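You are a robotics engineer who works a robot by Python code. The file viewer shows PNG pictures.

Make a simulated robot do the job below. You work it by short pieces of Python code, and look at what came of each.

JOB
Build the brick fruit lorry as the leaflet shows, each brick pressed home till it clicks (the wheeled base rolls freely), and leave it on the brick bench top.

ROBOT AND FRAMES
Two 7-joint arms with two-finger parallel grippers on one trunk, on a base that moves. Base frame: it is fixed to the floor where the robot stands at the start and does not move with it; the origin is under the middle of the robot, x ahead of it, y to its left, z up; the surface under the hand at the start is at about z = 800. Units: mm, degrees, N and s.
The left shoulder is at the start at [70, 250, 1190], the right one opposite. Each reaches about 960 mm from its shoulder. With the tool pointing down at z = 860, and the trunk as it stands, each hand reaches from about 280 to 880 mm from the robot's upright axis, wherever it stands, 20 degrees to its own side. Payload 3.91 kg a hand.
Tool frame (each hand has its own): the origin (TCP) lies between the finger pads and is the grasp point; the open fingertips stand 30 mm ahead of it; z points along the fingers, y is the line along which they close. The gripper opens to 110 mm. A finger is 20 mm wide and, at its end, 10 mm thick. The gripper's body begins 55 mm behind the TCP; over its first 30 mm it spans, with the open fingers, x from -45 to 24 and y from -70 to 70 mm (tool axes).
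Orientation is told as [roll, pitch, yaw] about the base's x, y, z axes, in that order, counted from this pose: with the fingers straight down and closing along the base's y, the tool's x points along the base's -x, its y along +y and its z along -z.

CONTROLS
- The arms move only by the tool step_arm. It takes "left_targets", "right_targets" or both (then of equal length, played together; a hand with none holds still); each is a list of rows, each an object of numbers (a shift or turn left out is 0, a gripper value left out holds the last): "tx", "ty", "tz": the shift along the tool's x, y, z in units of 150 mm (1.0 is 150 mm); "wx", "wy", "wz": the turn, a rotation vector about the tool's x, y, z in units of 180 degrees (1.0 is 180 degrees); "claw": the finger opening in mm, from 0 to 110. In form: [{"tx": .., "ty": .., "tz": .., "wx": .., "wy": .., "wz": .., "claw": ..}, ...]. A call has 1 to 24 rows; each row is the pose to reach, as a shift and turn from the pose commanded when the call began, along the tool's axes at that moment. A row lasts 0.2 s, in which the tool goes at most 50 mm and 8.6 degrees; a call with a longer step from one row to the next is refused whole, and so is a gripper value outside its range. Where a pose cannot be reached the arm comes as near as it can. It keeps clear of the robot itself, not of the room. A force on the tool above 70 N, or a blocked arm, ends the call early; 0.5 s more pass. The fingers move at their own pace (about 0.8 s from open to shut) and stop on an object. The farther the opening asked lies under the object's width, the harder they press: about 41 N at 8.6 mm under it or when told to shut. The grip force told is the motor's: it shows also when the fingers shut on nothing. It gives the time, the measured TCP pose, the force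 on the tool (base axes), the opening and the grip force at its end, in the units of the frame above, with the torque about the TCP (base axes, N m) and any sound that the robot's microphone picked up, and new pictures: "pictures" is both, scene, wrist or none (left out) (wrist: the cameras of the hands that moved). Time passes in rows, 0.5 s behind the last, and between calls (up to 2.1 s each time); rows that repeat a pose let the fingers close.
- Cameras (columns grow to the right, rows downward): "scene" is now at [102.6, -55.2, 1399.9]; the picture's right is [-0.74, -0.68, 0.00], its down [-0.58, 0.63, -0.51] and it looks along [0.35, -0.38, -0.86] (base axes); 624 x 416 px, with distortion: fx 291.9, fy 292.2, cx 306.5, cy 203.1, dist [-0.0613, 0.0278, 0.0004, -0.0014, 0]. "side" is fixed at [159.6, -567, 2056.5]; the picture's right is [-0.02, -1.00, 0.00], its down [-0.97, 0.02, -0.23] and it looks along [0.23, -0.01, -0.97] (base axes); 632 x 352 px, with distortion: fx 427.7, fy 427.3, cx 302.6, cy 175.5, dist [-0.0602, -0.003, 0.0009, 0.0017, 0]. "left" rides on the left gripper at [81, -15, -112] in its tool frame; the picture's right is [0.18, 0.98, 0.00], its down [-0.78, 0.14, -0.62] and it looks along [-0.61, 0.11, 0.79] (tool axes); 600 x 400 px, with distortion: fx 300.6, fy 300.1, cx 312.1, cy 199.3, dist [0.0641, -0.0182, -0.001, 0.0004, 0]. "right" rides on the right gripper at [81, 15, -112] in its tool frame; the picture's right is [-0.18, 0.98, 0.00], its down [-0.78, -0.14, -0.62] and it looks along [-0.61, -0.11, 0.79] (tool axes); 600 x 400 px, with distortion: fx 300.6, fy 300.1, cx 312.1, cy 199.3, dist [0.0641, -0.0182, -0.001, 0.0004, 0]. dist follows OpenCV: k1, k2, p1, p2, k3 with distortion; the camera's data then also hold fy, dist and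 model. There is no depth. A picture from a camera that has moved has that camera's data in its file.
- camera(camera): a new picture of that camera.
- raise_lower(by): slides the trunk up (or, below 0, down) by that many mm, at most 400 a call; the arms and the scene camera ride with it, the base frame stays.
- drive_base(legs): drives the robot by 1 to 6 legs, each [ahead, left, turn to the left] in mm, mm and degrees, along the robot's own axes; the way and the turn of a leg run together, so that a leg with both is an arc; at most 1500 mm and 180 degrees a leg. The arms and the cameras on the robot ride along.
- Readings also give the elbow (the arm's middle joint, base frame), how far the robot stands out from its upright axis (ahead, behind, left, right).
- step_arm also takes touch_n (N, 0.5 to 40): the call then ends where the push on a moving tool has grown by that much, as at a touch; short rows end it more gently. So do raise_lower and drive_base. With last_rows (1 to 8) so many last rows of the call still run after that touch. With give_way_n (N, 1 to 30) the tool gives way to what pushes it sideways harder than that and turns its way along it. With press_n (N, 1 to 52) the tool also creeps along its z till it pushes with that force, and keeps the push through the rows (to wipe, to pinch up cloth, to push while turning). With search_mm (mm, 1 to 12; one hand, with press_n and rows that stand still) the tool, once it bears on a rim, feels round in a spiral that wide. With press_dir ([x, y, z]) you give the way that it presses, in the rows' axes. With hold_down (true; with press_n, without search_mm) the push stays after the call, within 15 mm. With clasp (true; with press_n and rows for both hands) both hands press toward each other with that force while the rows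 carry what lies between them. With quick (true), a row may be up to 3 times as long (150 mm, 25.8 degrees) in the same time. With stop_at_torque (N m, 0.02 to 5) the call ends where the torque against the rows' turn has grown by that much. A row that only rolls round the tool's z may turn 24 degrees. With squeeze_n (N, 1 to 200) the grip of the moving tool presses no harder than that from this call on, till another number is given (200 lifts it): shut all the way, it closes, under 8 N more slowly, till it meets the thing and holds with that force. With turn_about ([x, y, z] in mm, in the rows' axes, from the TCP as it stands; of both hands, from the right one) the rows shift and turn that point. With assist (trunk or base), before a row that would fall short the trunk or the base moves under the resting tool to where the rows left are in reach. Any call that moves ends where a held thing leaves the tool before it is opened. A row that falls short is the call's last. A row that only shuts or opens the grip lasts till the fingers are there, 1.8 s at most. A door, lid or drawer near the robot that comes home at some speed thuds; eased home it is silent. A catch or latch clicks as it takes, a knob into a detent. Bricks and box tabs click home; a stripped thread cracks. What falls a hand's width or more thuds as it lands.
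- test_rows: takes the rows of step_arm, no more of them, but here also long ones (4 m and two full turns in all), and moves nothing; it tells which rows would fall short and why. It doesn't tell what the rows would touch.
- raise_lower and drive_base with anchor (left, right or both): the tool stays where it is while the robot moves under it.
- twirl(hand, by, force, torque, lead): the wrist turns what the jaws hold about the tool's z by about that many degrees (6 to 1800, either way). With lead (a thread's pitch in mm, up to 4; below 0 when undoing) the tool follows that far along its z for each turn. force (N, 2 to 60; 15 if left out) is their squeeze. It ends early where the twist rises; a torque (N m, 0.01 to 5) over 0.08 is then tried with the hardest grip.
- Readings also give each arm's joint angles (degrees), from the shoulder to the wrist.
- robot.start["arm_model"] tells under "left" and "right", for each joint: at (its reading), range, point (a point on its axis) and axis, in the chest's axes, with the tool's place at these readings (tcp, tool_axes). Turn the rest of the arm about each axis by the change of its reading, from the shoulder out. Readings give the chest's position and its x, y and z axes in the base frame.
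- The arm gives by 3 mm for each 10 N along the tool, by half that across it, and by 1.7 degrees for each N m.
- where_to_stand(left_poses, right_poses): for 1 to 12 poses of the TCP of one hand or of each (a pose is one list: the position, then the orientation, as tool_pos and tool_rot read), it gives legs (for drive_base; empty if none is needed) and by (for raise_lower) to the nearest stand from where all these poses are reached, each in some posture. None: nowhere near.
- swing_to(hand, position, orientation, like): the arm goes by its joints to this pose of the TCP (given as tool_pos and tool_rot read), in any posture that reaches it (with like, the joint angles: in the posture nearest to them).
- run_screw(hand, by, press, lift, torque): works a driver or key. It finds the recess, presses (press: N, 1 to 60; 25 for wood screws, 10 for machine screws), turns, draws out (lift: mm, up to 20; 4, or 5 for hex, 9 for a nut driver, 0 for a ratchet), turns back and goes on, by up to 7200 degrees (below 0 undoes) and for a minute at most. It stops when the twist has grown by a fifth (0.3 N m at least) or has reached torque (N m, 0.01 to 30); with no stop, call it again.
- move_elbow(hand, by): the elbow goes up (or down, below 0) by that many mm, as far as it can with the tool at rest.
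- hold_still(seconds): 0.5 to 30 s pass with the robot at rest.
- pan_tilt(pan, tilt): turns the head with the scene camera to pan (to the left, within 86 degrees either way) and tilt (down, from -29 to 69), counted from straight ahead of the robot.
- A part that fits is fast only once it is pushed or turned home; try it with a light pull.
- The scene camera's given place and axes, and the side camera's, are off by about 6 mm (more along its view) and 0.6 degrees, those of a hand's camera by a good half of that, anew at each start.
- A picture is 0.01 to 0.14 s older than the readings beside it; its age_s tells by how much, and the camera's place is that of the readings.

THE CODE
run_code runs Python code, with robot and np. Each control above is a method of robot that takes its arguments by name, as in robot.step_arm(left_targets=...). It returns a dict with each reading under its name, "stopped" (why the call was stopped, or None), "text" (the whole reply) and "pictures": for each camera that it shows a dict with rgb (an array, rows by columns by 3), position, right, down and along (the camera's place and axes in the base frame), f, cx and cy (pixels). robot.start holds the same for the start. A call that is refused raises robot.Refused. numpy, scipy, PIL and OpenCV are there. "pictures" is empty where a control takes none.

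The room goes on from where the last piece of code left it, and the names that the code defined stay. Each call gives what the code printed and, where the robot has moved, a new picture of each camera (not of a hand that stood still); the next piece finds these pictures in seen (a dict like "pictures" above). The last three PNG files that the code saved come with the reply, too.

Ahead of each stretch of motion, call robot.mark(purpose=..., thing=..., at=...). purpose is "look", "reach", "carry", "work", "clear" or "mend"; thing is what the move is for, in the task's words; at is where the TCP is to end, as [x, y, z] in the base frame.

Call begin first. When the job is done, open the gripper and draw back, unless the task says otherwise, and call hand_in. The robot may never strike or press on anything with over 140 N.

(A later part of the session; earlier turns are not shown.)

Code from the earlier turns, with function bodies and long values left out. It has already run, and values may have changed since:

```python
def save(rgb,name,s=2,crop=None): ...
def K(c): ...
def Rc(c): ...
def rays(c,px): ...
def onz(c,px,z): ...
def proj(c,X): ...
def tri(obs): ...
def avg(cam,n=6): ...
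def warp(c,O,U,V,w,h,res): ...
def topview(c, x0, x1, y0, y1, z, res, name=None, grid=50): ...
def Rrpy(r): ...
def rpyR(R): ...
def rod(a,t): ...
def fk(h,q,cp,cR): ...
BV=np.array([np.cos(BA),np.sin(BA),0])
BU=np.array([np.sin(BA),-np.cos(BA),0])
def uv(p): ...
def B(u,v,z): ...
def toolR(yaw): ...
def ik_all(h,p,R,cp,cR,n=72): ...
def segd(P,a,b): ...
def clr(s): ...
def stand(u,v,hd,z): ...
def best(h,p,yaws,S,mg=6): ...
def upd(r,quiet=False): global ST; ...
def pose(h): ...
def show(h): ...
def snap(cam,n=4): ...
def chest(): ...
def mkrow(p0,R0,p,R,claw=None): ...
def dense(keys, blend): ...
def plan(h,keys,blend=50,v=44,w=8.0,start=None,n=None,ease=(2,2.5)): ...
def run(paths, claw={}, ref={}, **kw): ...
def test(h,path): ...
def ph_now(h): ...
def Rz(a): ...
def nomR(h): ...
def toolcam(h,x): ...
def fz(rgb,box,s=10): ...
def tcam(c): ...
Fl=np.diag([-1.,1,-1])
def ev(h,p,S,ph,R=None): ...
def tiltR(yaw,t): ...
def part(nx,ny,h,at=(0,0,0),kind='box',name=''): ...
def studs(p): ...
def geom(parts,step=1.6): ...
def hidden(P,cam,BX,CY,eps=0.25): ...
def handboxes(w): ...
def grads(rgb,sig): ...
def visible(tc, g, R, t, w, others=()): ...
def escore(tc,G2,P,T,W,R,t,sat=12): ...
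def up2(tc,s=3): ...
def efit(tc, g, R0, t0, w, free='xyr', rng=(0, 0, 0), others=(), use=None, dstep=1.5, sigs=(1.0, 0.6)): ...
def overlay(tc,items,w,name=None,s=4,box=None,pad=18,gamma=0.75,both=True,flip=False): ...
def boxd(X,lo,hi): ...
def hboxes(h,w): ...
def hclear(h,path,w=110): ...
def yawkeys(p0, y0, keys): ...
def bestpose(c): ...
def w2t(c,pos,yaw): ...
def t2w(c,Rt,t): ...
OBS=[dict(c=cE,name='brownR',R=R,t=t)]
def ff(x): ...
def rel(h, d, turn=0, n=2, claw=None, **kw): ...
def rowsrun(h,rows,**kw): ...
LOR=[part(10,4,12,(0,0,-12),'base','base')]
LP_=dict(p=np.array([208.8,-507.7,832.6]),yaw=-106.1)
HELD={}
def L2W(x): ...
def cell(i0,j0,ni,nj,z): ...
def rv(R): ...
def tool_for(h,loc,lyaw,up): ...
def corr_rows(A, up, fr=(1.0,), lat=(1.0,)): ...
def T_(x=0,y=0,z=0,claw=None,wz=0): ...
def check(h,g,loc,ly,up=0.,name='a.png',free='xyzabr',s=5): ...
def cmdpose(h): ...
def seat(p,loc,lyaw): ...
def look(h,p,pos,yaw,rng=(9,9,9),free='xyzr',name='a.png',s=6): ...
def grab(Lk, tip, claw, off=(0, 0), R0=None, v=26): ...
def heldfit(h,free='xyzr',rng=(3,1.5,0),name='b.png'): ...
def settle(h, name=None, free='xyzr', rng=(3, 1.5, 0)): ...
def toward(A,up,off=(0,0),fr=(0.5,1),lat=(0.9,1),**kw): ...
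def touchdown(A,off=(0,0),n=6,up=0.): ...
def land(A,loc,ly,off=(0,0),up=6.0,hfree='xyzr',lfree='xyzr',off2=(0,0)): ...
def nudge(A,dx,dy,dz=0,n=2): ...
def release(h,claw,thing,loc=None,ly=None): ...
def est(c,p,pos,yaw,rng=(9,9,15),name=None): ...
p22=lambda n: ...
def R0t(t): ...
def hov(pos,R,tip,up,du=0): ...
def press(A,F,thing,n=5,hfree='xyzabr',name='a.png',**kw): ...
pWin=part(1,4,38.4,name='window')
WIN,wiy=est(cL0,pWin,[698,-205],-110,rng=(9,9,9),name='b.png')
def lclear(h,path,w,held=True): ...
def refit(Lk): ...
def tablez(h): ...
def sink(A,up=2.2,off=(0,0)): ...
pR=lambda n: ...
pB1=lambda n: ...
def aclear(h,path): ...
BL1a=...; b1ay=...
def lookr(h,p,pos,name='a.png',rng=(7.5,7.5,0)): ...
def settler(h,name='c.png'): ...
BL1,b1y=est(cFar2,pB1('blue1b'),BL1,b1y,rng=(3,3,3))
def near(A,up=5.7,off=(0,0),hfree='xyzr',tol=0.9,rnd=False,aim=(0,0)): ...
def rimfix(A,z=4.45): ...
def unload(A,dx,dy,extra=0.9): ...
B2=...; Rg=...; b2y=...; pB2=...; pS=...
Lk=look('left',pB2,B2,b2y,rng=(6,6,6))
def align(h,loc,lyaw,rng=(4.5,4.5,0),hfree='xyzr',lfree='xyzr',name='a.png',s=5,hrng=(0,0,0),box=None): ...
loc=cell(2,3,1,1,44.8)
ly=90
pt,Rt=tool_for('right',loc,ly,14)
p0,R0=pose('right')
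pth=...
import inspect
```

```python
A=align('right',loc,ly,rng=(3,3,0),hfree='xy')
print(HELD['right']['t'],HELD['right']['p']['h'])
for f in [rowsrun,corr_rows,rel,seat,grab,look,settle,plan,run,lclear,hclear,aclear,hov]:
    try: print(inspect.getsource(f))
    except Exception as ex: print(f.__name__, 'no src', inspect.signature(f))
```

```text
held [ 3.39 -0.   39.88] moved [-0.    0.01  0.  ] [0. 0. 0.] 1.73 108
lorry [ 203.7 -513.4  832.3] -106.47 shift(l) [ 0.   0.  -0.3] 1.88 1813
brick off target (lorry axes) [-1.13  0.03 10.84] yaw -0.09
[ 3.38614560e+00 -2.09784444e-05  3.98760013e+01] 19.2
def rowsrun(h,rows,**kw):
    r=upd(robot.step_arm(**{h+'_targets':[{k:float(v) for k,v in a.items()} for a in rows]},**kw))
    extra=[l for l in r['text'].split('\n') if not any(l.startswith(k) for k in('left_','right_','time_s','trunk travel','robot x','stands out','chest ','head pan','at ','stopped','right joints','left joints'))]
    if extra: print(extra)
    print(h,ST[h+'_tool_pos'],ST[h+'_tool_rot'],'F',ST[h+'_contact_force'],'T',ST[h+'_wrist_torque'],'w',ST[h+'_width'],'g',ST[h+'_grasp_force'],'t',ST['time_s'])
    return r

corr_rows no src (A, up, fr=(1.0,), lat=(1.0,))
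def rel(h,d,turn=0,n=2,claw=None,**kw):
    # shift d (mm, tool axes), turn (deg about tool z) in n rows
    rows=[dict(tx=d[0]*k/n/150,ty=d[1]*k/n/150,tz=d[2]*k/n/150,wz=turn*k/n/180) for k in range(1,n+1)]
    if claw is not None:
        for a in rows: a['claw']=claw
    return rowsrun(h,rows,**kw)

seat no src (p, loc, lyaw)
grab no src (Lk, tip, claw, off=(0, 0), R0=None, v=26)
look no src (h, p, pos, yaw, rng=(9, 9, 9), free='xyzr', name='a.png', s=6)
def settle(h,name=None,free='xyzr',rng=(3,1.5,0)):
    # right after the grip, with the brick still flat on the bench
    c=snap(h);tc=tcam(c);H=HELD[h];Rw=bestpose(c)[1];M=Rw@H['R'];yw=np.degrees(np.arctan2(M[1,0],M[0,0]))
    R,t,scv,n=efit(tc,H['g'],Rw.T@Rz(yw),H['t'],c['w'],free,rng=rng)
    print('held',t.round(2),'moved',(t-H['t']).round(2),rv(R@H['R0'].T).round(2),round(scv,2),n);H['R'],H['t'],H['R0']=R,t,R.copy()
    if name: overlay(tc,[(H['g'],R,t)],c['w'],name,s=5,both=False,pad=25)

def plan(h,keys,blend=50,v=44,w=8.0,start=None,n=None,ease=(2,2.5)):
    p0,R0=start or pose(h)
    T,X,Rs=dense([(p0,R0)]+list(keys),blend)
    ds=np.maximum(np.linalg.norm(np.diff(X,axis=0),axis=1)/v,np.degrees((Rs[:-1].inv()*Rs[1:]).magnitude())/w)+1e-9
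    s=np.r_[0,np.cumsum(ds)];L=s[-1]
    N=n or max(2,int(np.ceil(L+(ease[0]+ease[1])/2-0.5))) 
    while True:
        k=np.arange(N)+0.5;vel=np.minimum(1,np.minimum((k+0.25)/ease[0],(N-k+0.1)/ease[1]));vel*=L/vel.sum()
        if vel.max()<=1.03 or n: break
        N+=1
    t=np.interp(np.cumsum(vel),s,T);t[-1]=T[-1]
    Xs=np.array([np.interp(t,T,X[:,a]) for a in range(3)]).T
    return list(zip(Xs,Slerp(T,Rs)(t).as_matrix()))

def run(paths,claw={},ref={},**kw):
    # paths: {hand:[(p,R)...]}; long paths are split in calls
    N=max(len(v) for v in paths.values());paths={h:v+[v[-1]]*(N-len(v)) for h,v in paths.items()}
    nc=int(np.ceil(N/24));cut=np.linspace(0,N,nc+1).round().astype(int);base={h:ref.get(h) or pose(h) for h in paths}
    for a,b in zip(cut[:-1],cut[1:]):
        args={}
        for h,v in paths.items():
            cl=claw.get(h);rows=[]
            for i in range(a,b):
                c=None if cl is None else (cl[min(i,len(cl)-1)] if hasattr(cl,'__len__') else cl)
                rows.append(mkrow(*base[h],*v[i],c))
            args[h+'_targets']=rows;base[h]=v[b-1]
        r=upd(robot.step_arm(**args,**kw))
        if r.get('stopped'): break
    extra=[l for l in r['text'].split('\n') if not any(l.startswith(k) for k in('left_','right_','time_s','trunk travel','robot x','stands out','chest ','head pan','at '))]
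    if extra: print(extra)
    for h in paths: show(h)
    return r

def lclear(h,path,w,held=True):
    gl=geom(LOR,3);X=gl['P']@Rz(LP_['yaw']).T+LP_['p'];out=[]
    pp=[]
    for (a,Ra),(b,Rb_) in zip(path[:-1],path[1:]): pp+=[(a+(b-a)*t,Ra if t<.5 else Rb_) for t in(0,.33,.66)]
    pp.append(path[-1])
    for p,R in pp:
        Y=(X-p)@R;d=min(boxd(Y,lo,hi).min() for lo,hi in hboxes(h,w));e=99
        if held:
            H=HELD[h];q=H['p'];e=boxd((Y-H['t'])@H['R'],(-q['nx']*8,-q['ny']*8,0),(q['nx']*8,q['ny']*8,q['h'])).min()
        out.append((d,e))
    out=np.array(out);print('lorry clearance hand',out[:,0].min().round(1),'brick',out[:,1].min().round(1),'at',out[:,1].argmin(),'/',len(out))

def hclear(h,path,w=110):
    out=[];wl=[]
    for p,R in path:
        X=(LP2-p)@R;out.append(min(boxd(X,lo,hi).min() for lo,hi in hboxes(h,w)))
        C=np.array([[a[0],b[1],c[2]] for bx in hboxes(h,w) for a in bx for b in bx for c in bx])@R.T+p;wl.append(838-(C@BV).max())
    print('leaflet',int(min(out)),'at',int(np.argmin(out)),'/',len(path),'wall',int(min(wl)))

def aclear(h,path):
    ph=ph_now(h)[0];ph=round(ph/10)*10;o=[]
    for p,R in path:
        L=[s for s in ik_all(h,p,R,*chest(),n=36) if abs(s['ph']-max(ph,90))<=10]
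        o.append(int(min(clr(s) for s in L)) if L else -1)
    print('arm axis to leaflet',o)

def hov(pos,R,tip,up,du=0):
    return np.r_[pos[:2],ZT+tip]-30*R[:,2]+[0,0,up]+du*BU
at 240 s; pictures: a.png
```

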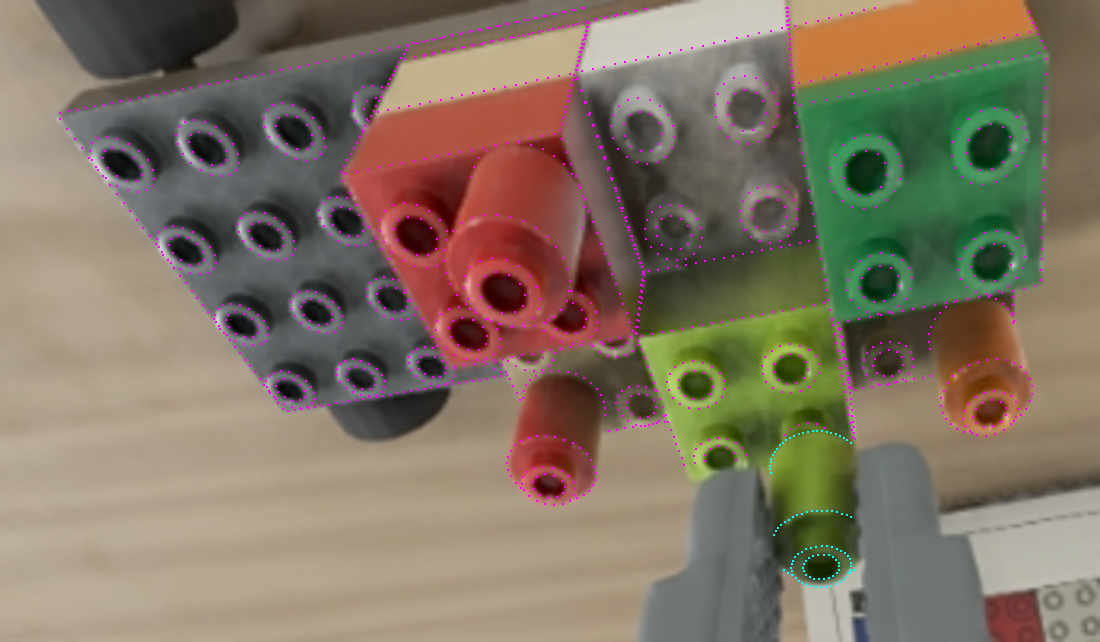

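```python
robot.mark(purpose='carry',thing='lime round brick',at=(pose('right')[0]-[0,0,11]).round().tolist())
A=near(A,up=5.8,hfree='xy',rnd=True,aim=(0,0.3))
A=align('right',loc,ly,rng=(0,0,0),hfree='xy',s=6)
```

```text
right [233.6, -481.6, 921.8] [0.2, -13.0, -16.5] F [0.3, 0.0, -0.1] T [0.01, -0.02, -0.01] w 14.4 g 41.5 t 240.8
held [ 3.56 -0.13 39.84] moved [ 0.17 -0.13 -0.04] [0. 0. 0.] 1.77 108
lorry [ 204.1 -514.1  832. ] -106.53 shift(l) [ 0.6  0.6 -0.6] 1.89 1813
brick off target (lorry axes) [1.34 0.82 5.8 ] yaw 0.01
right [232.3, -481.6, 921.0] [0.0, -13.0, -16.7] F [-0.4, 0.1, -0.6] T [0.02, -0.01, -0.01] w 14.4 g 40.7 t 241.5
held [ 3.55 -0.13 39.84] moved [-0.01  0.01  0.  ] [0. 0. 0.] 1.84 110
lorry [ 203.3 -515.1  832. ] -106.6 shift(l) [ 1.1 -0.5 -0.6] 1.87 1815
brick off target (lorry axes) [0.12 0.32 5.35] yaw -0.05
held [ 3.55 -0.12 39.84] moved [ 0.    0.01 -0.  ] [0. 0. 0.] 1.84 110
lorry [ 203.2 -515.   832. ] -106.6 shift(l) [ 0.  -0.  -0.6] 1.87 1815
brick off target (lorry axes) [0.11 0.33 5.33] yaw -0.06
at 242 s; pictures: scene, right, side, a.png
```

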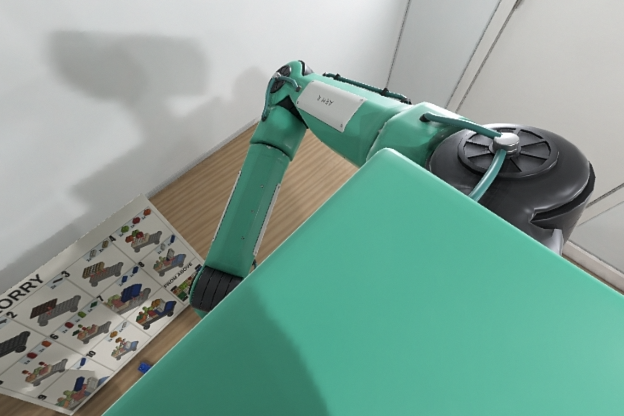

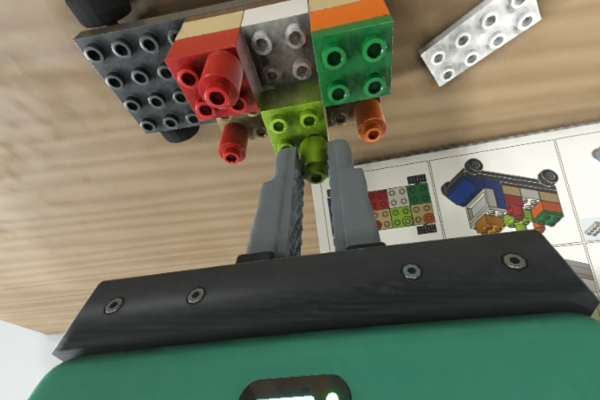

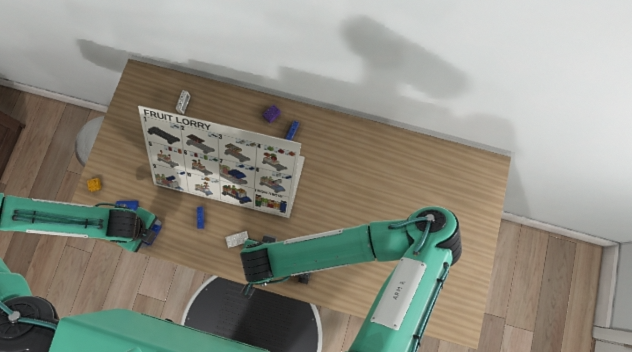

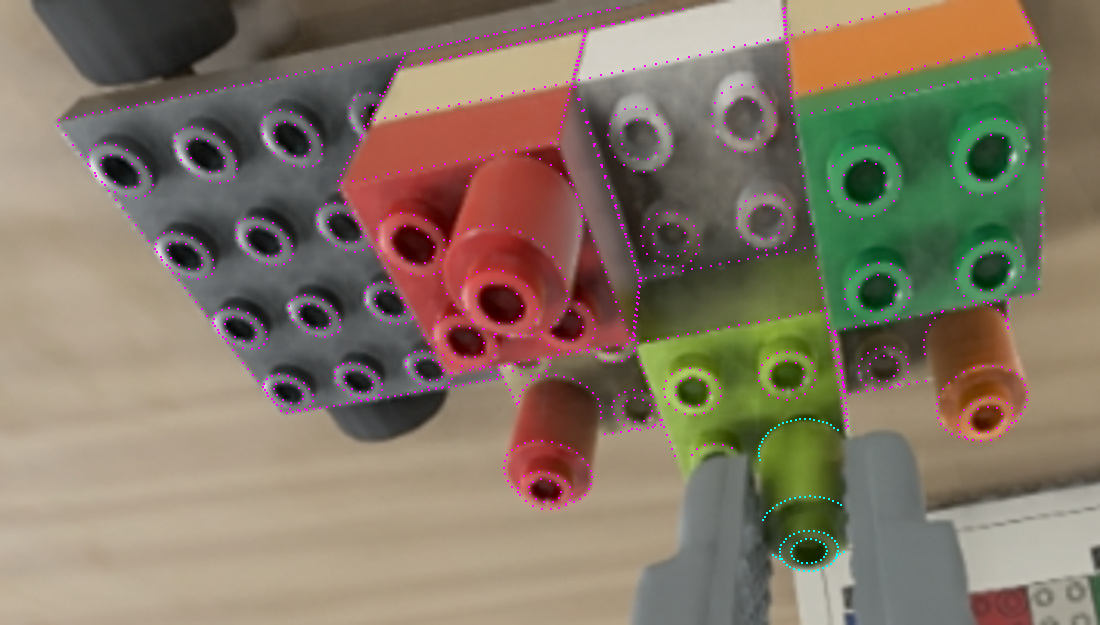

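```python
A['ey']=0
r=sink(A,2.3,off=(0,0.45))
A=align('right',loc,ly,rng=(0,0,0),hfree='xy',name=None)
```

```text
right [234.0, -480.6, 919.9] [0.0, -13.1, -16.7] F [-0.2, -0.3, 5.1] T [-0.02, -0.04, 0.0] w 14.4 g 41.2 t 242.5
held [ 3.52 -0.14 39.85] moved [-0.03 -0.02  0.01] [0. 0. 0.] 1.76 108
lorry [ 204.2 -514.9  832. ] -106.58 shift(l) [-0.5  0.8 -0.6] 1.86 1813
brick off target (lorry axes) [-0.71  0.03  3.37] yaw -0.04
at 243 s; pictures: scene, side
```

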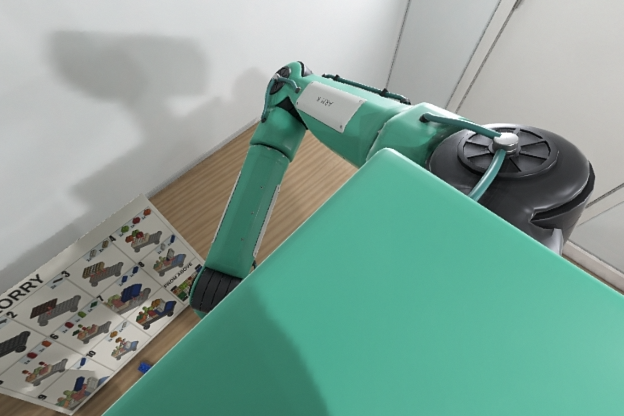

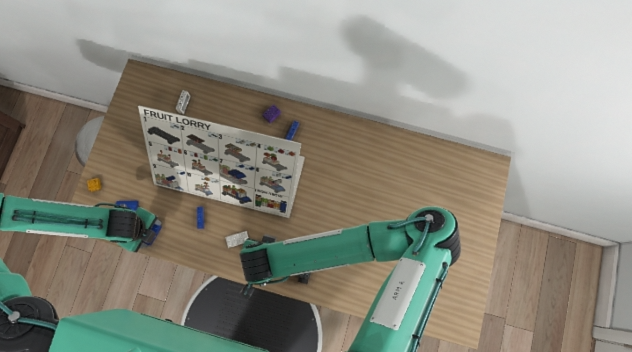

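```python
A=align('right',loc,ly,rng=(0,0,0),hfree='xy',s=7)
h='right';H=HELD[h];c=snap(h);tc=tcam(c)
Rh,th,s1,n1=efit(tc,H['g'],H['R'],H['t'],c['w'],'xyz',rng=(0,0,0),others=[(geom(LOR),A['Rl'],A['tl'])])
print(th,A['Rl'].T@(th-A['tl'])-loc)
Rh,th,s1,n1=efit(tc,H['g'],H['R'],H['t'],c['w'],'xyzab',rng=(0,0,0),others=[(geom(LOR),A['Rl'],A['tl'])])
print(th,A['Rl'].T@(th-A['tl'])-loc, rv(A['Rl'].T@Rh))
```

```text
held [ 3.52 -0.13 39.85] moved [-0.    0.01  0.  ] [0. 0. 0.] 1.76 110
lorry [ 204.2 -514.9  832. ] -106.58 shift(l) [ 0.   0.  -0.6] 1.86 1811
brick off target (lorry axes) [-0.72  0.03  3.37] yaw -0.04
[ 2.19656609 -0.45494666 42.1490345 ] [-0.3965518   1.84132495  1.43032003]
[ 0.14258343 -1.52882187 45.91526546] [ 0.67742656  4.6951323  -1.77263211] [-2.86288492 -1.07345183 89.97421716]
at 243 s; pictures: a.png
```

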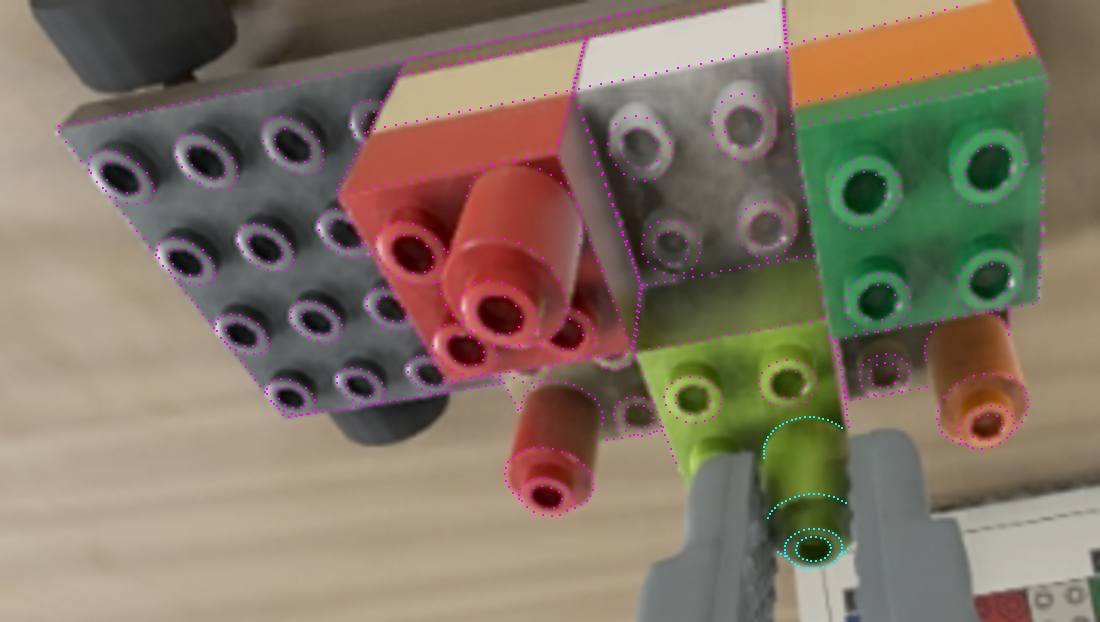

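```python
A=press(A,11,'lime round brick',hfree='xy');print(A['click'])
```

```text
right [233.9, -480.5, 919.9] [0.1, -13.2, -16.5] F [0.0, 0.5, 10.8] T [-0.1, -0.08, 0.0] w 14.4 g 41.0 t 243.8
held [ 3.53 -0.15 39.84] moved [ 0.01 -0.02 -0.  ] [0. 0. 0.] 1.76 110
lorry [ 204.3 -514.8  831.5] -106.54 shift(l) [-0.   0.1 -1.1] 1.87 1815
brick off target (lorry axes) [-0.72 -0.    3.46] yaw -0.0
False
at 244 s; pictures: scene, side, a.png
```

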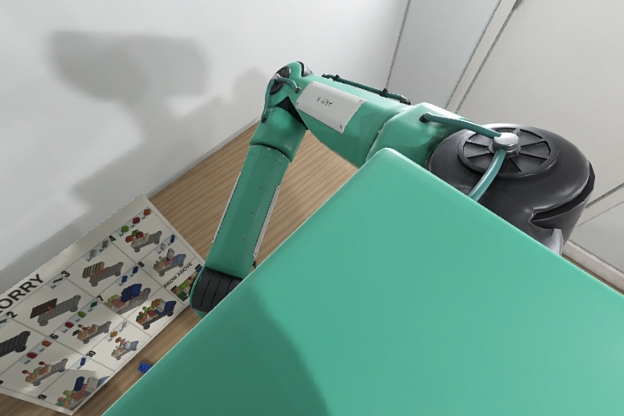

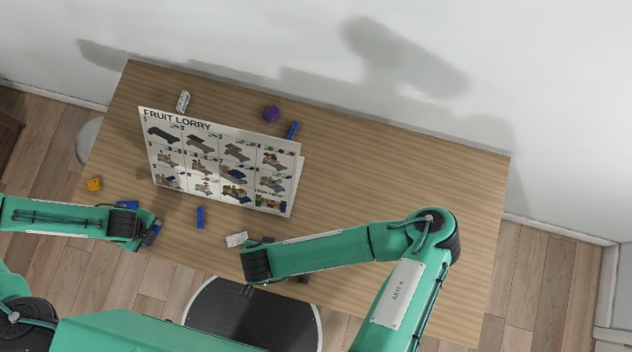

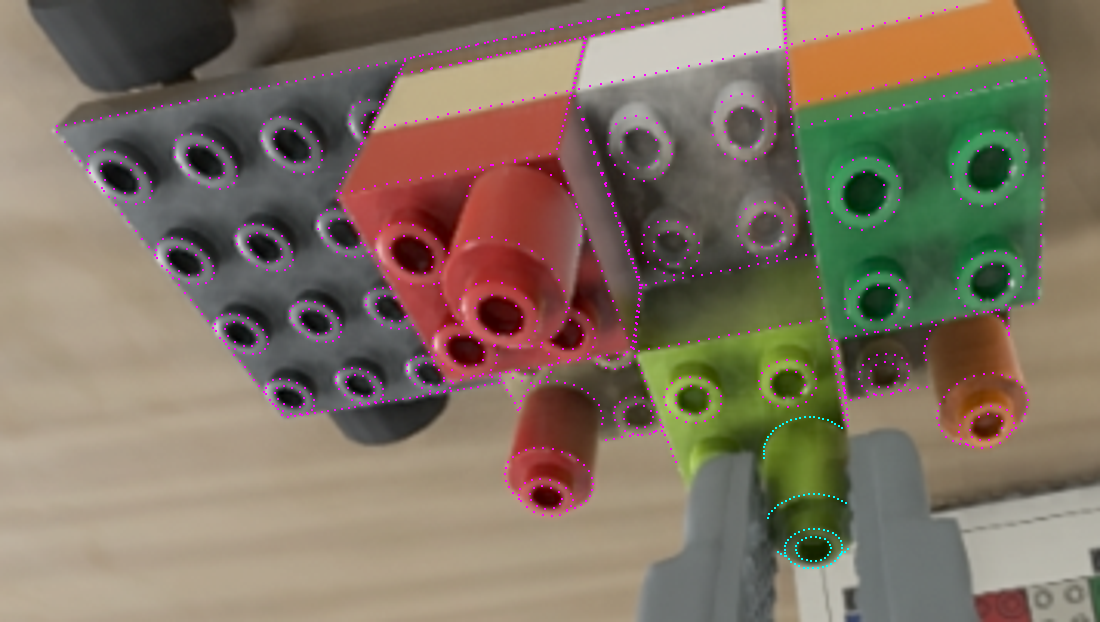

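```python
rimfix(A)
robot.mark(purpose='mend',thing='lime round brick',at=(pose('right')[0]-[0,0,3]).round().tolist())
r=unload(A,-A['e'][0],-A['e'][1],extra=0.5)
A=align('right',loc,ly,rng=(0,0,0),hfree='xy',name=None)
```

```text
rim-corrected [-0.84 -0.97  4.45]
right [235.5, -483.1, 920.6] [0.1, -12.9, -16.6] F [-0.4, 0.8, -0.2] T [0.02, 0.02, -0.02] w 14.4 g 41.1 t 244.4
held [ 4.27  0.04 38.65] moved [ 0.03  0.06 -0.01] [0. 0. 0.] 1.74 108
lorry [ 203.9 -515.3  832.3] -106.61 shift(l) [ 0.5 -0.2 -0.3] 1.87 1795
brick off target (lorry axes) [0.32 0.99 4.59] yaw -0.02
at 244 s; pictures: scene, side
```

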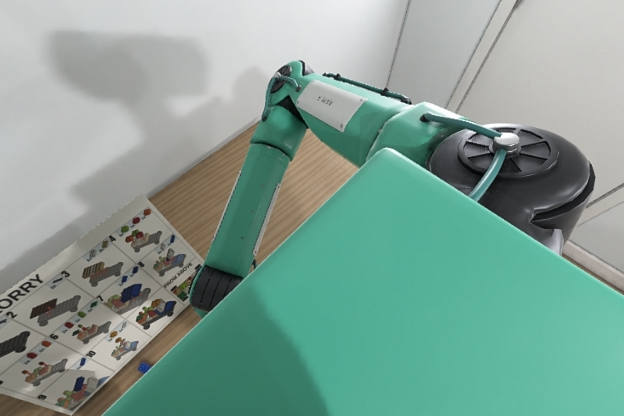

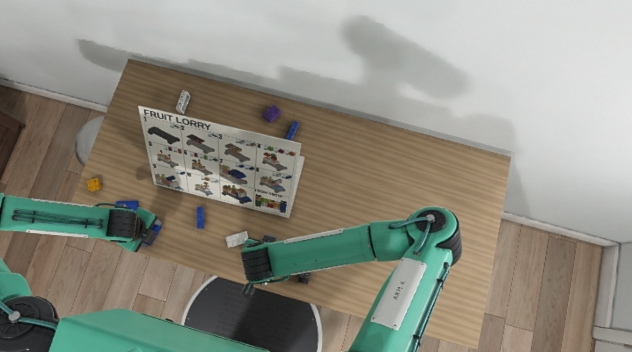

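```python
A['ey']=0
r=toward(A,2.3,(0.3,0.35),fr=(0.0,0.4,0.75,1),lat=(1,1,1,1))
A=align('right',loc,ly,rng=(0,0,0),hfree='xy',name=None)
```

```text
right [232.4, -481.0, 919.2] [0.1, -13.0, -16.6] F [-0.2, -0.3, 0.9] T [0.0, -0.01, 0.0] w 14.4 g 41.2 t 245.5
held [ 4.23  0.05 38.66] moved [-0.03  0.01  0.01] [0. 0. 0.] 1.7 108
lorry [ 203.  -514.3  832.8] -106.48 shift(l) [-0.7 -1.2  0.2] 1.87 1802
brick off target (lorry axes) [-0.28 -0.06  3.28] yaw -0.08
at 245 s; pictures: scene, side
```

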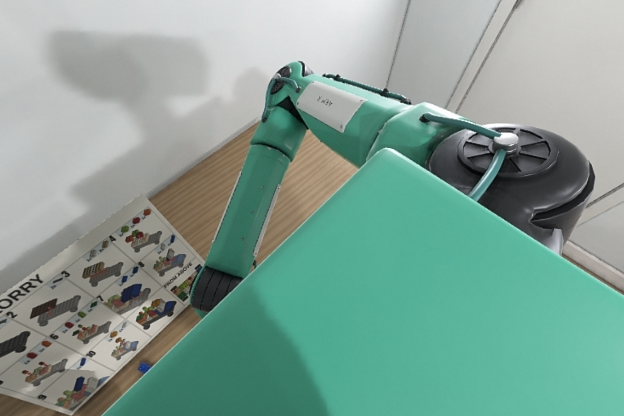

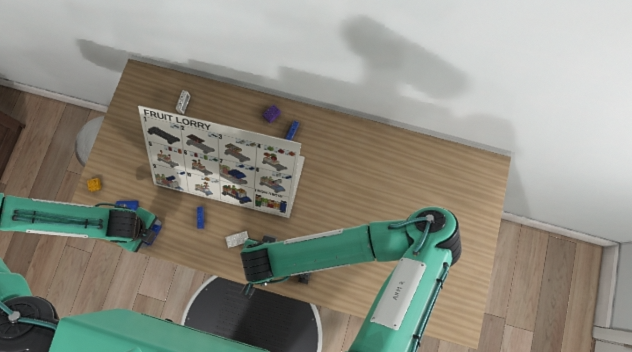

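```python
A=press(A,11,'lime round brick',hfree='xy');print(A['click'])
```

```text
['heard: click']
right [233.9, -482.3, 916.6] [0.2, -13.1, -16.4] F [0.6, -0.3, 9.5] T [-0.01, 0.01, 0.02] w 14.4 g 40.9 t 246.6
held [ 4.5  0.1 38.6] moved [ 0.27  0.05 -0.06] [0. 0. 0.] 1.73 82
lorry [ 203.6 -515.2  831.8] -106.45 shift(l) [ 0.7  0.9 -0.8] 1.88 1810
brick off target (lorry axes) [-0.34 -0.4   0.27] yaw -0.02
True
at 247 s; pictures: scene, right, side, a.png
```

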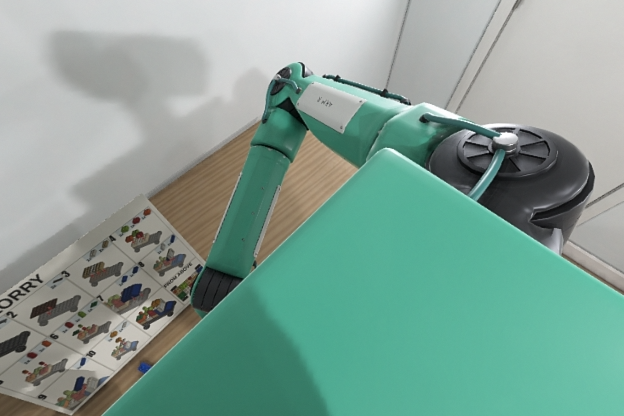

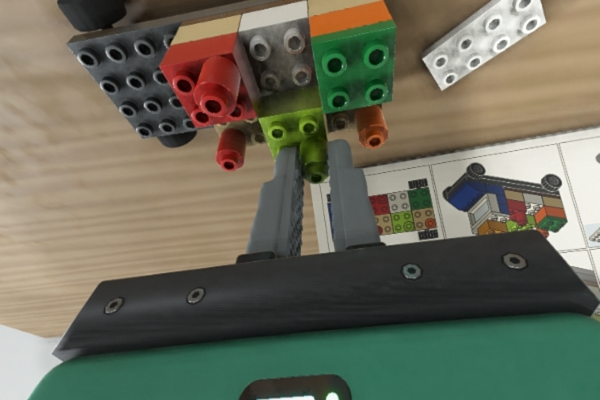

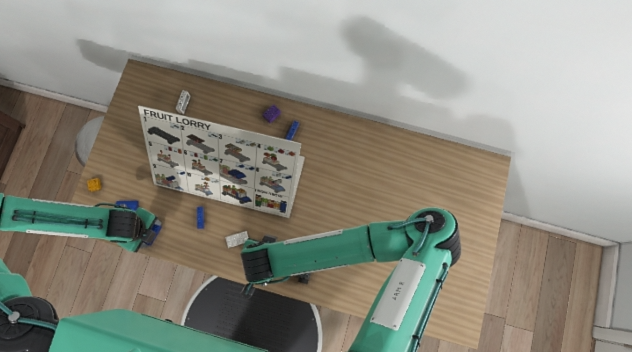

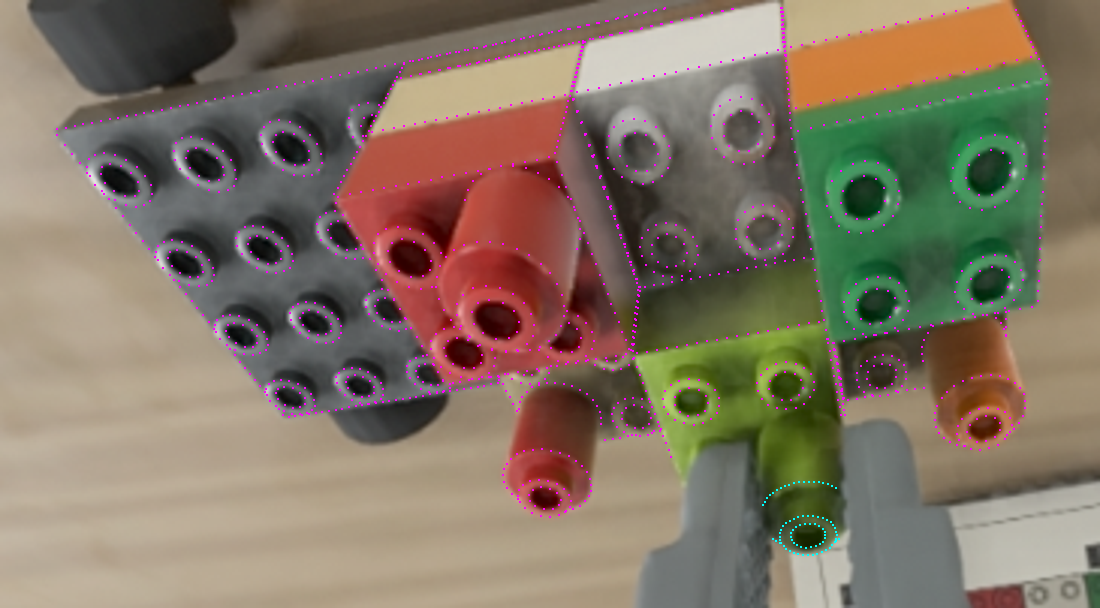

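```python
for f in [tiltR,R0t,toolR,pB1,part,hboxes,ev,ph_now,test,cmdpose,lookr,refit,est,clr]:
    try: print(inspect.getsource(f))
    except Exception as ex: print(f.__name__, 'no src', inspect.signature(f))
print(BL1,b1y,uv(BL1),BL1a,b1ay,WIN,wiy,pS,pWin,pB2)
p0,R0=pose('right')
for t in (10,15,20,25):
  for yw in (b1y-180,):
    R=tiltR(yw,t);P=hov(BL1,R,9,0);print(t,P.round(0));hclear('right',[(P,R)],80);aclear('right',[(P,R),(P+[0,0,45],R)])
```

```text
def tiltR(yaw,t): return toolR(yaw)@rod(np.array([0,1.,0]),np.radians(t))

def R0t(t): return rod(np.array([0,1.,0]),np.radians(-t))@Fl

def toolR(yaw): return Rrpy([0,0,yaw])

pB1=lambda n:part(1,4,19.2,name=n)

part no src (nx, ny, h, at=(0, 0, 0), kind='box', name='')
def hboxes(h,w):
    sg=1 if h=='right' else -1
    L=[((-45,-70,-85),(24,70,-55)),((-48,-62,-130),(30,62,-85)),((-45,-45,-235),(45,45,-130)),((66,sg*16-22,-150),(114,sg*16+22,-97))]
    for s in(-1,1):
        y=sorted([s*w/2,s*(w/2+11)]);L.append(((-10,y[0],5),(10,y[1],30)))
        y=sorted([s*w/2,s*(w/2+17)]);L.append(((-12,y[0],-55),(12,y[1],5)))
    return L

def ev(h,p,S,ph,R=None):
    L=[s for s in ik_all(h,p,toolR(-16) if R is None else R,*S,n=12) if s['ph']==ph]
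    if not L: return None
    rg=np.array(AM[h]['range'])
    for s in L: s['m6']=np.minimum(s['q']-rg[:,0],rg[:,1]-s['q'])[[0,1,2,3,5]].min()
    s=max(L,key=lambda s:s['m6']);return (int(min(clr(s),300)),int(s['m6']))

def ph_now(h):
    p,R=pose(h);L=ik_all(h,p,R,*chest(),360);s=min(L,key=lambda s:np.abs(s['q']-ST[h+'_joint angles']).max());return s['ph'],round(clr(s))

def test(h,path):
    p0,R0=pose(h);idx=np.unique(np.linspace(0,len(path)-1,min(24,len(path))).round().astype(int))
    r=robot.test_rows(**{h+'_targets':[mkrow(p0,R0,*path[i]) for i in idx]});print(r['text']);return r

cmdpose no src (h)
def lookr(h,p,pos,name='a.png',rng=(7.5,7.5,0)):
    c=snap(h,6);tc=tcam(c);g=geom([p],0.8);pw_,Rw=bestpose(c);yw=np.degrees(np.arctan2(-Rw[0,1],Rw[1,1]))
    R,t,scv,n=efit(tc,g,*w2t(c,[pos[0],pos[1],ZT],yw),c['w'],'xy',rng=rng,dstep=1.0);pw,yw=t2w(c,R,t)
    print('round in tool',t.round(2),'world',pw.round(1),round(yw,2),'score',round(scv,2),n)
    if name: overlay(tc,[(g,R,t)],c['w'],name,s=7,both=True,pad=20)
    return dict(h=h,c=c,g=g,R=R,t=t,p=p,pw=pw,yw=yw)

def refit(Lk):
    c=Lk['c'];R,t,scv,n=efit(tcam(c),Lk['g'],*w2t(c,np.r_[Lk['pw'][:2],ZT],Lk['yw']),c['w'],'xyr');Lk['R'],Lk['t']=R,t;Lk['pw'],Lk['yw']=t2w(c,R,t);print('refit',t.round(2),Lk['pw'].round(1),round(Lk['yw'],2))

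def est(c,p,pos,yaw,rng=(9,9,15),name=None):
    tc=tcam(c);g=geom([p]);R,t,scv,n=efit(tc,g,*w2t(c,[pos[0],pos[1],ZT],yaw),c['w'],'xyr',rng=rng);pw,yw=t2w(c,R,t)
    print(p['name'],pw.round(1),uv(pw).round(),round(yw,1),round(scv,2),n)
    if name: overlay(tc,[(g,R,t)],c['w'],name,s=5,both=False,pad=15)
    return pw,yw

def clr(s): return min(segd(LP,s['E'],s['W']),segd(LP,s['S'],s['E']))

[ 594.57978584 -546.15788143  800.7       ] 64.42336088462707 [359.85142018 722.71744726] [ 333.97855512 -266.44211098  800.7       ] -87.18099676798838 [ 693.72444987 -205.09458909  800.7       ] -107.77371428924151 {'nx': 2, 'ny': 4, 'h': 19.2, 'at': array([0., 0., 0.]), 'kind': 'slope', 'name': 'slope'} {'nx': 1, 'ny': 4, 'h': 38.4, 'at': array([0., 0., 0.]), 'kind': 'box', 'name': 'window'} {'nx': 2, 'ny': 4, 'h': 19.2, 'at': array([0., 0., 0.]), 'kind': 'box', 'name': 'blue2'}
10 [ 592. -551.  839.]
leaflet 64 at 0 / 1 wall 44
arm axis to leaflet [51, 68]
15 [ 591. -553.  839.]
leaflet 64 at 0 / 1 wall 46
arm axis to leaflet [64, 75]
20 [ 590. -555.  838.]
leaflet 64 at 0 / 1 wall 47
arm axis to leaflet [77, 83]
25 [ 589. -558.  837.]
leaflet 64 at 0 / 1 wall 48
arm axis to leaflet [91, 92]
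at 247 s; pictures: none, as the robot has not moved
```

```python
p0,R0=pose('right')
Rg=tiltR(b1y-180,17)
Ph=hov(BL1,Rg,9,45,du=6)
keys=[(p0+[0,0,42]+0*BU,R0),(B(540,420,985),tiltR(-55,-3)),(B(560,660,935),tiltR(-105,12)),(B(440,722,900),Rg),(Ph,Rg)]
path=plan('right',keys,blend=60)
print(len(path));hclear('right',path,84);aclear('right',path[::2]+[path[-1]]);lclear('right',path[1:8],28,held=False);test('right',path)
print([tuple(uv(p).round().astype(int))+(int(p[2]),) for p,R in path])
```

```text
19
leaflet 33 at 10 / 19 wall 46
arm axis to leaflet [264, 269, 251, 228, 191, 173, 181, 152, 109, 82, 82]
lorry clearance hand 44.1 brick 99.0 at 0 / 19
every row is in reach
[(np.int64(399), np.int64(358), 933), (np.int64(415), np.int64(366), 957), (np.int64(434), np.int64(374), 964), (np.int64(461), np.int64(386), 970), (np.int64(489), np.int64(398), 975), (np.int64(513), np.int64(413), 978), (np.int64(531), np.int64(434), 979), (np.int64(543), np.int64(465), 975), (np.int64(547), np.int64(501), 968), (np.int64(550), np.int64(538), 960), (np.int64(553), np.int64(574), 952), (np.int64(556), np.int64(611), 945), (np.int64(550), np.int64(643), 937), (np.int64(528), np.int64(674), 926), (np.int64(492), np.int64(695), 915), (np.int64(453), np.int64(712), 904), (np.int64(412), np.int64(722), 892), (np.int64(385), np.int64(721), 885), (np.int64(375), np.int64(721), 883)]
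at 247 s; pictures: scene, side
```

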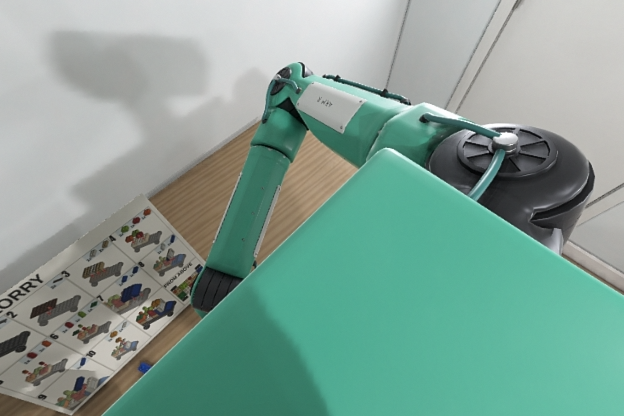

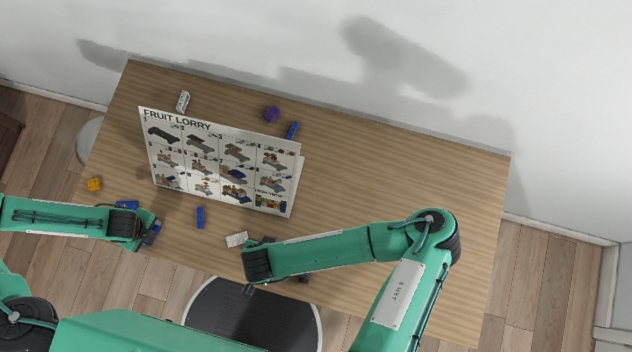

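```python
release('right',28,'lime round brick',loc,ly)
p0,R0=pose('right')
keys=[(p0+[0,0,45],R0),(B(555,420,985),tiltR(-55,-3)),(B(580,665,935),tiltR(-105,12)),(B(440,724,900),Rg),(Ph,Rg)]
path=plan('right',keys,blend=60,ease=(2,3))
hclear('right',path,84)
robot.mark(purpose='reach',thing='blue 1x4 brick',at=Ph.round().tolist())
r=run({'right':path},claw={'right':[28,28,40,60,86]})
Lk=look('right',pB1('blue1b'),BL1,b1y-180)
```

```text
right [234.0, -481.9, 916.4] [0.1, -12.9, -16.8] F [-1.4, 0.2, -0.1] T [-0.01, 0.0, 0.01] w 28.1 g 0.0 t 247.5
leaflet 50 at 10 / 20 wall 45
["right joints allow a turn about the tool's z of: [210.0, -130.0]"]
right [590.1, -558.1, 882.1] [0.3, 16.6, -115.5] F [-0.7, 0.1, -0.1] w 85.9 g 0.2 q [64.9, 10.9, -92.2, 53.7, -95.8, 56.5, -39.7] el [248.6, -762.7, 1198.3] chest [-69.1, -347.0, 1366.2] t 251.9
brick in tool [-6.84 -2.98 83.31] world [ 595.3 -542.3  800. ] -115.52 score 1.85 274
at 252 s; pictures: scene, right, side, a.png
```

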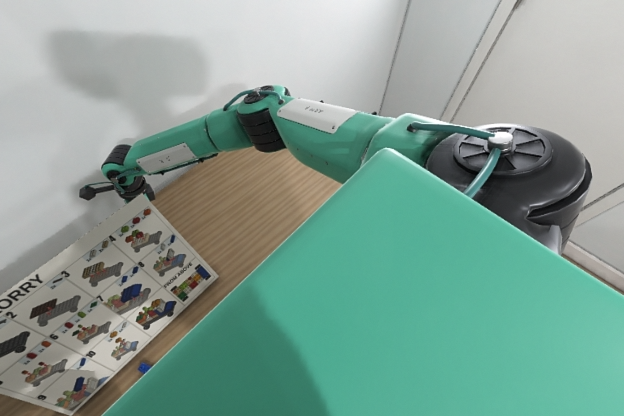

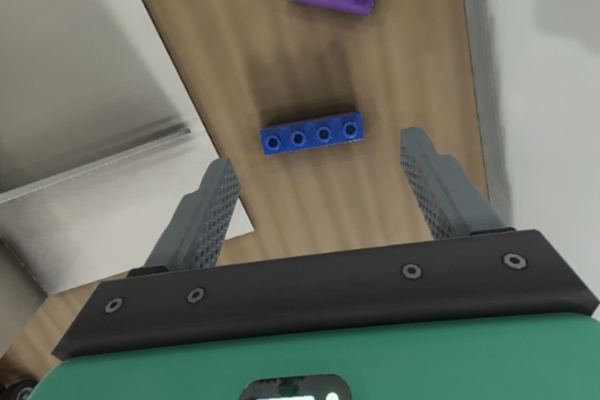

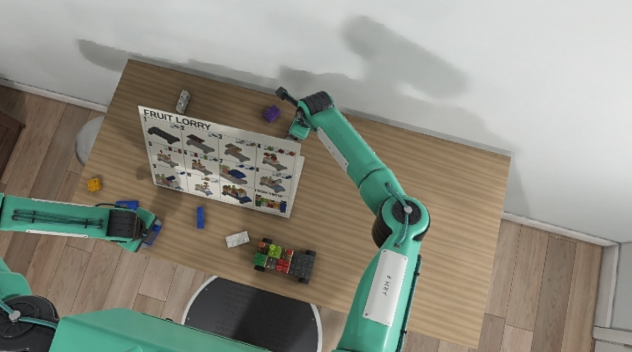

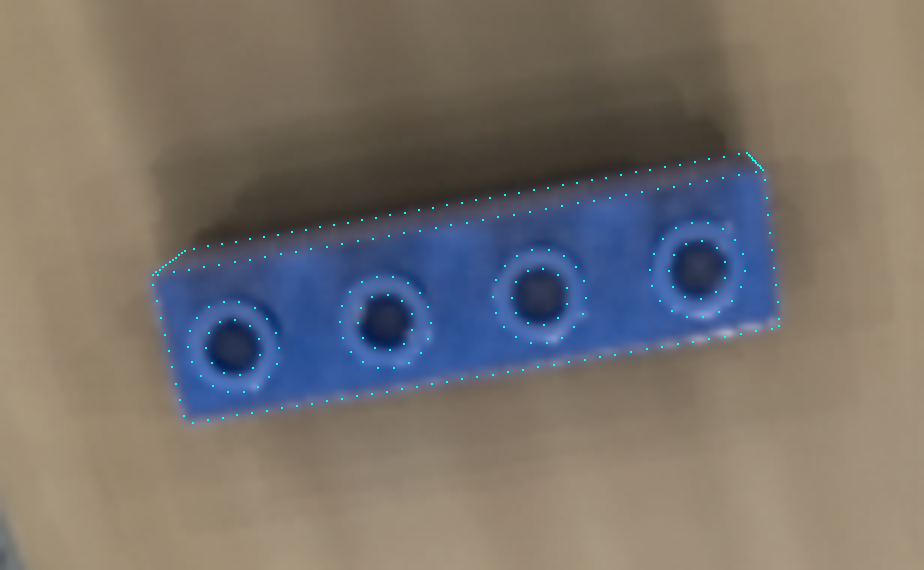

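```python
import dis
refit(Lk)
r=grab(Lk,9.5,50,off=(-5.5,0),R0=R0t(17))
settle('right',name='a.png')
H=HELD['right'];print('fingertip in brick frame',(H['R'].T@(np.array([0,0,30.])-H['t'])).round(2))
```

```text
refit [-6.55 -2.93 82.69] [ 595.3 -542.3  800.7] -115.55
leaflet 62 at 2 / 4 wall 46
right [593.4, -546.0, 840.3] [0.0, 17.4, -115.5] F [0.2, 0.9, 1.0] T [-0.01, -0.04, 0.01] w 62.3 g 41.0 t 253.8
held [-7.18 -0.05 39.26] moved [ 0.86 -0.05  1.78] [-0.04 -0.42 -0.08] 1.87 236
fingertip in brick frame [-4.08  0.06 10.98]
at 254 s; pictures: scene, right, side, a.png
```

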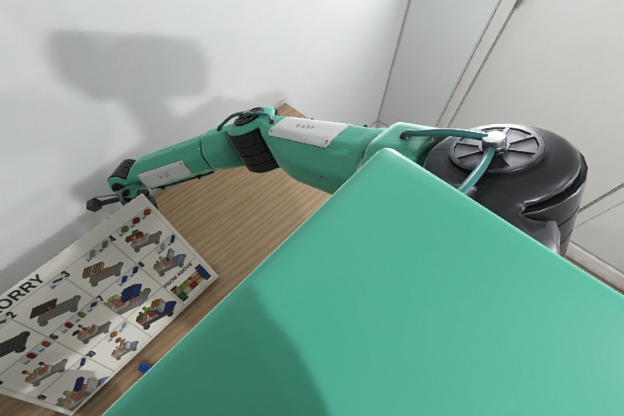

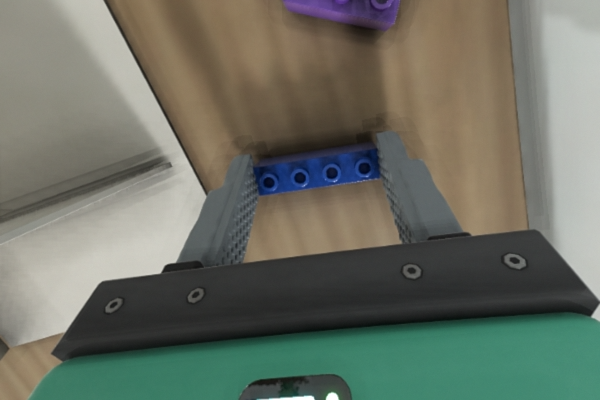

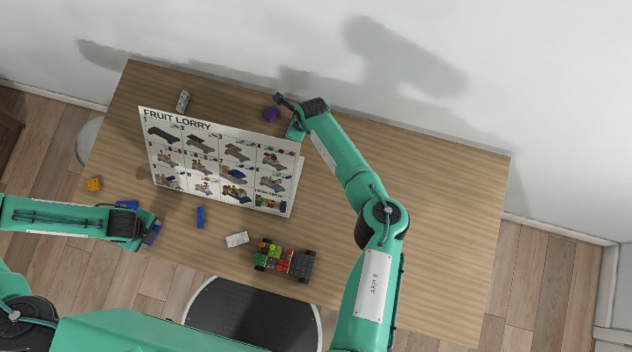

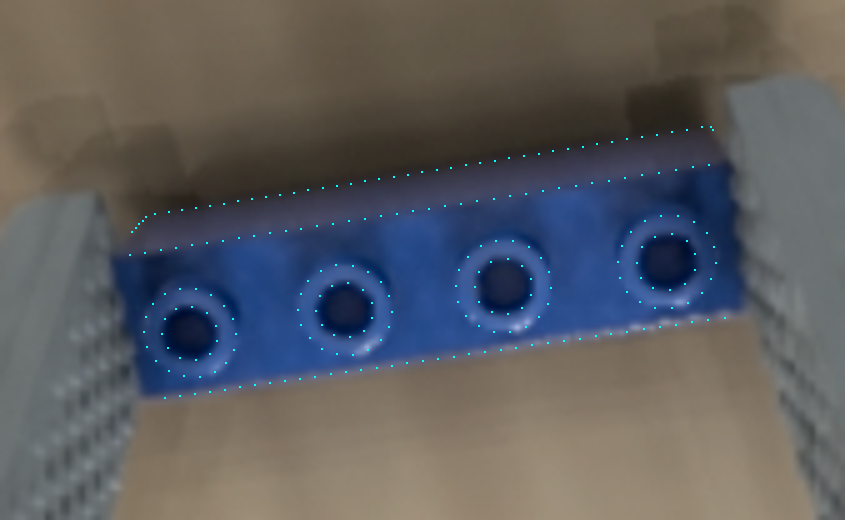

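```python
h='left';H=HELD[h];print(H['t'],rv(H['R']@Fl.T),H['p'])
print('fingertip in brick frame',(H['R'].T@(np.array([0,0,30.])-H['t'])).round(2))
loc=cell(6,0,2,4,0);ly=0
p0,R0=pose(h)
Pt,Rt=tool_for(h,loc+[7,0,0],ly,14);print(Pt,uv(Pt),uv(p0))
Ptop,_=tool_for(h,loc+[9,0,0],ly,85)
keys=[(p0+[0,0,45],R0),(B(200,340,958),Rt),(Ptop+[0,0,0]-20*BU,Rt),(Ptop+[0,0,-20],Rt),(Pt,Rt)]
path=plan(h,keys,blend=30,ease=(2,5))
print(len(path));hclear(h,path,64);aclear(h,path[::3]+[path[-1]]);lclear(h,path,62);test(h,path)
print([tuple(int(x) for x in uv(p).round())+(int(p[2]),) for p,R in path])
c=snap('left');from PIL import Image
Image.fromarray(c['rgb'].astype(np.uint8)).resize((1200,800),Image.LANCZOS).save('b.png')
```

```text
[ 2.7059656   0.04518391 39.30277222] [-0.16680234  0.12398255 -0.14030613] {'nx': 2, 'ny': 4, 'h': 19.2, 'at': array([0., 0., 0.]), 'kind': 'box', 'name': 'blue2'}
fingertip in brick frame [ 2.69 -0.02  9.31]
[ 191.90402801 -555.08905596  885.90851015] [480.10019467 338.31171881] [ 39.24925374 313.68748155]
16
leaflet 97 at 0 / 16 wall 427
arm axis to leaflet [239, 261, 250, 195, 189, 187, 187]
lorry clearance hand 14.1 brick 7.1 at 45 / 46
every row is in reach
[(39, 314, 855), (53, 316, 889), (91, 322, 908), (130, 329, 926), (169, 335, 943), (210, 339, 956), (253, 340, 957), (296, 339, 957), (339, 339, 957), (382, 339, 957), (425, 339, 957), (464, 338, 952), (480, 338, 927), (481, 338, 904), (480, 338, 891), (480, 338, 885)]
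at 254 s; pictures: scene, side, b.png
```

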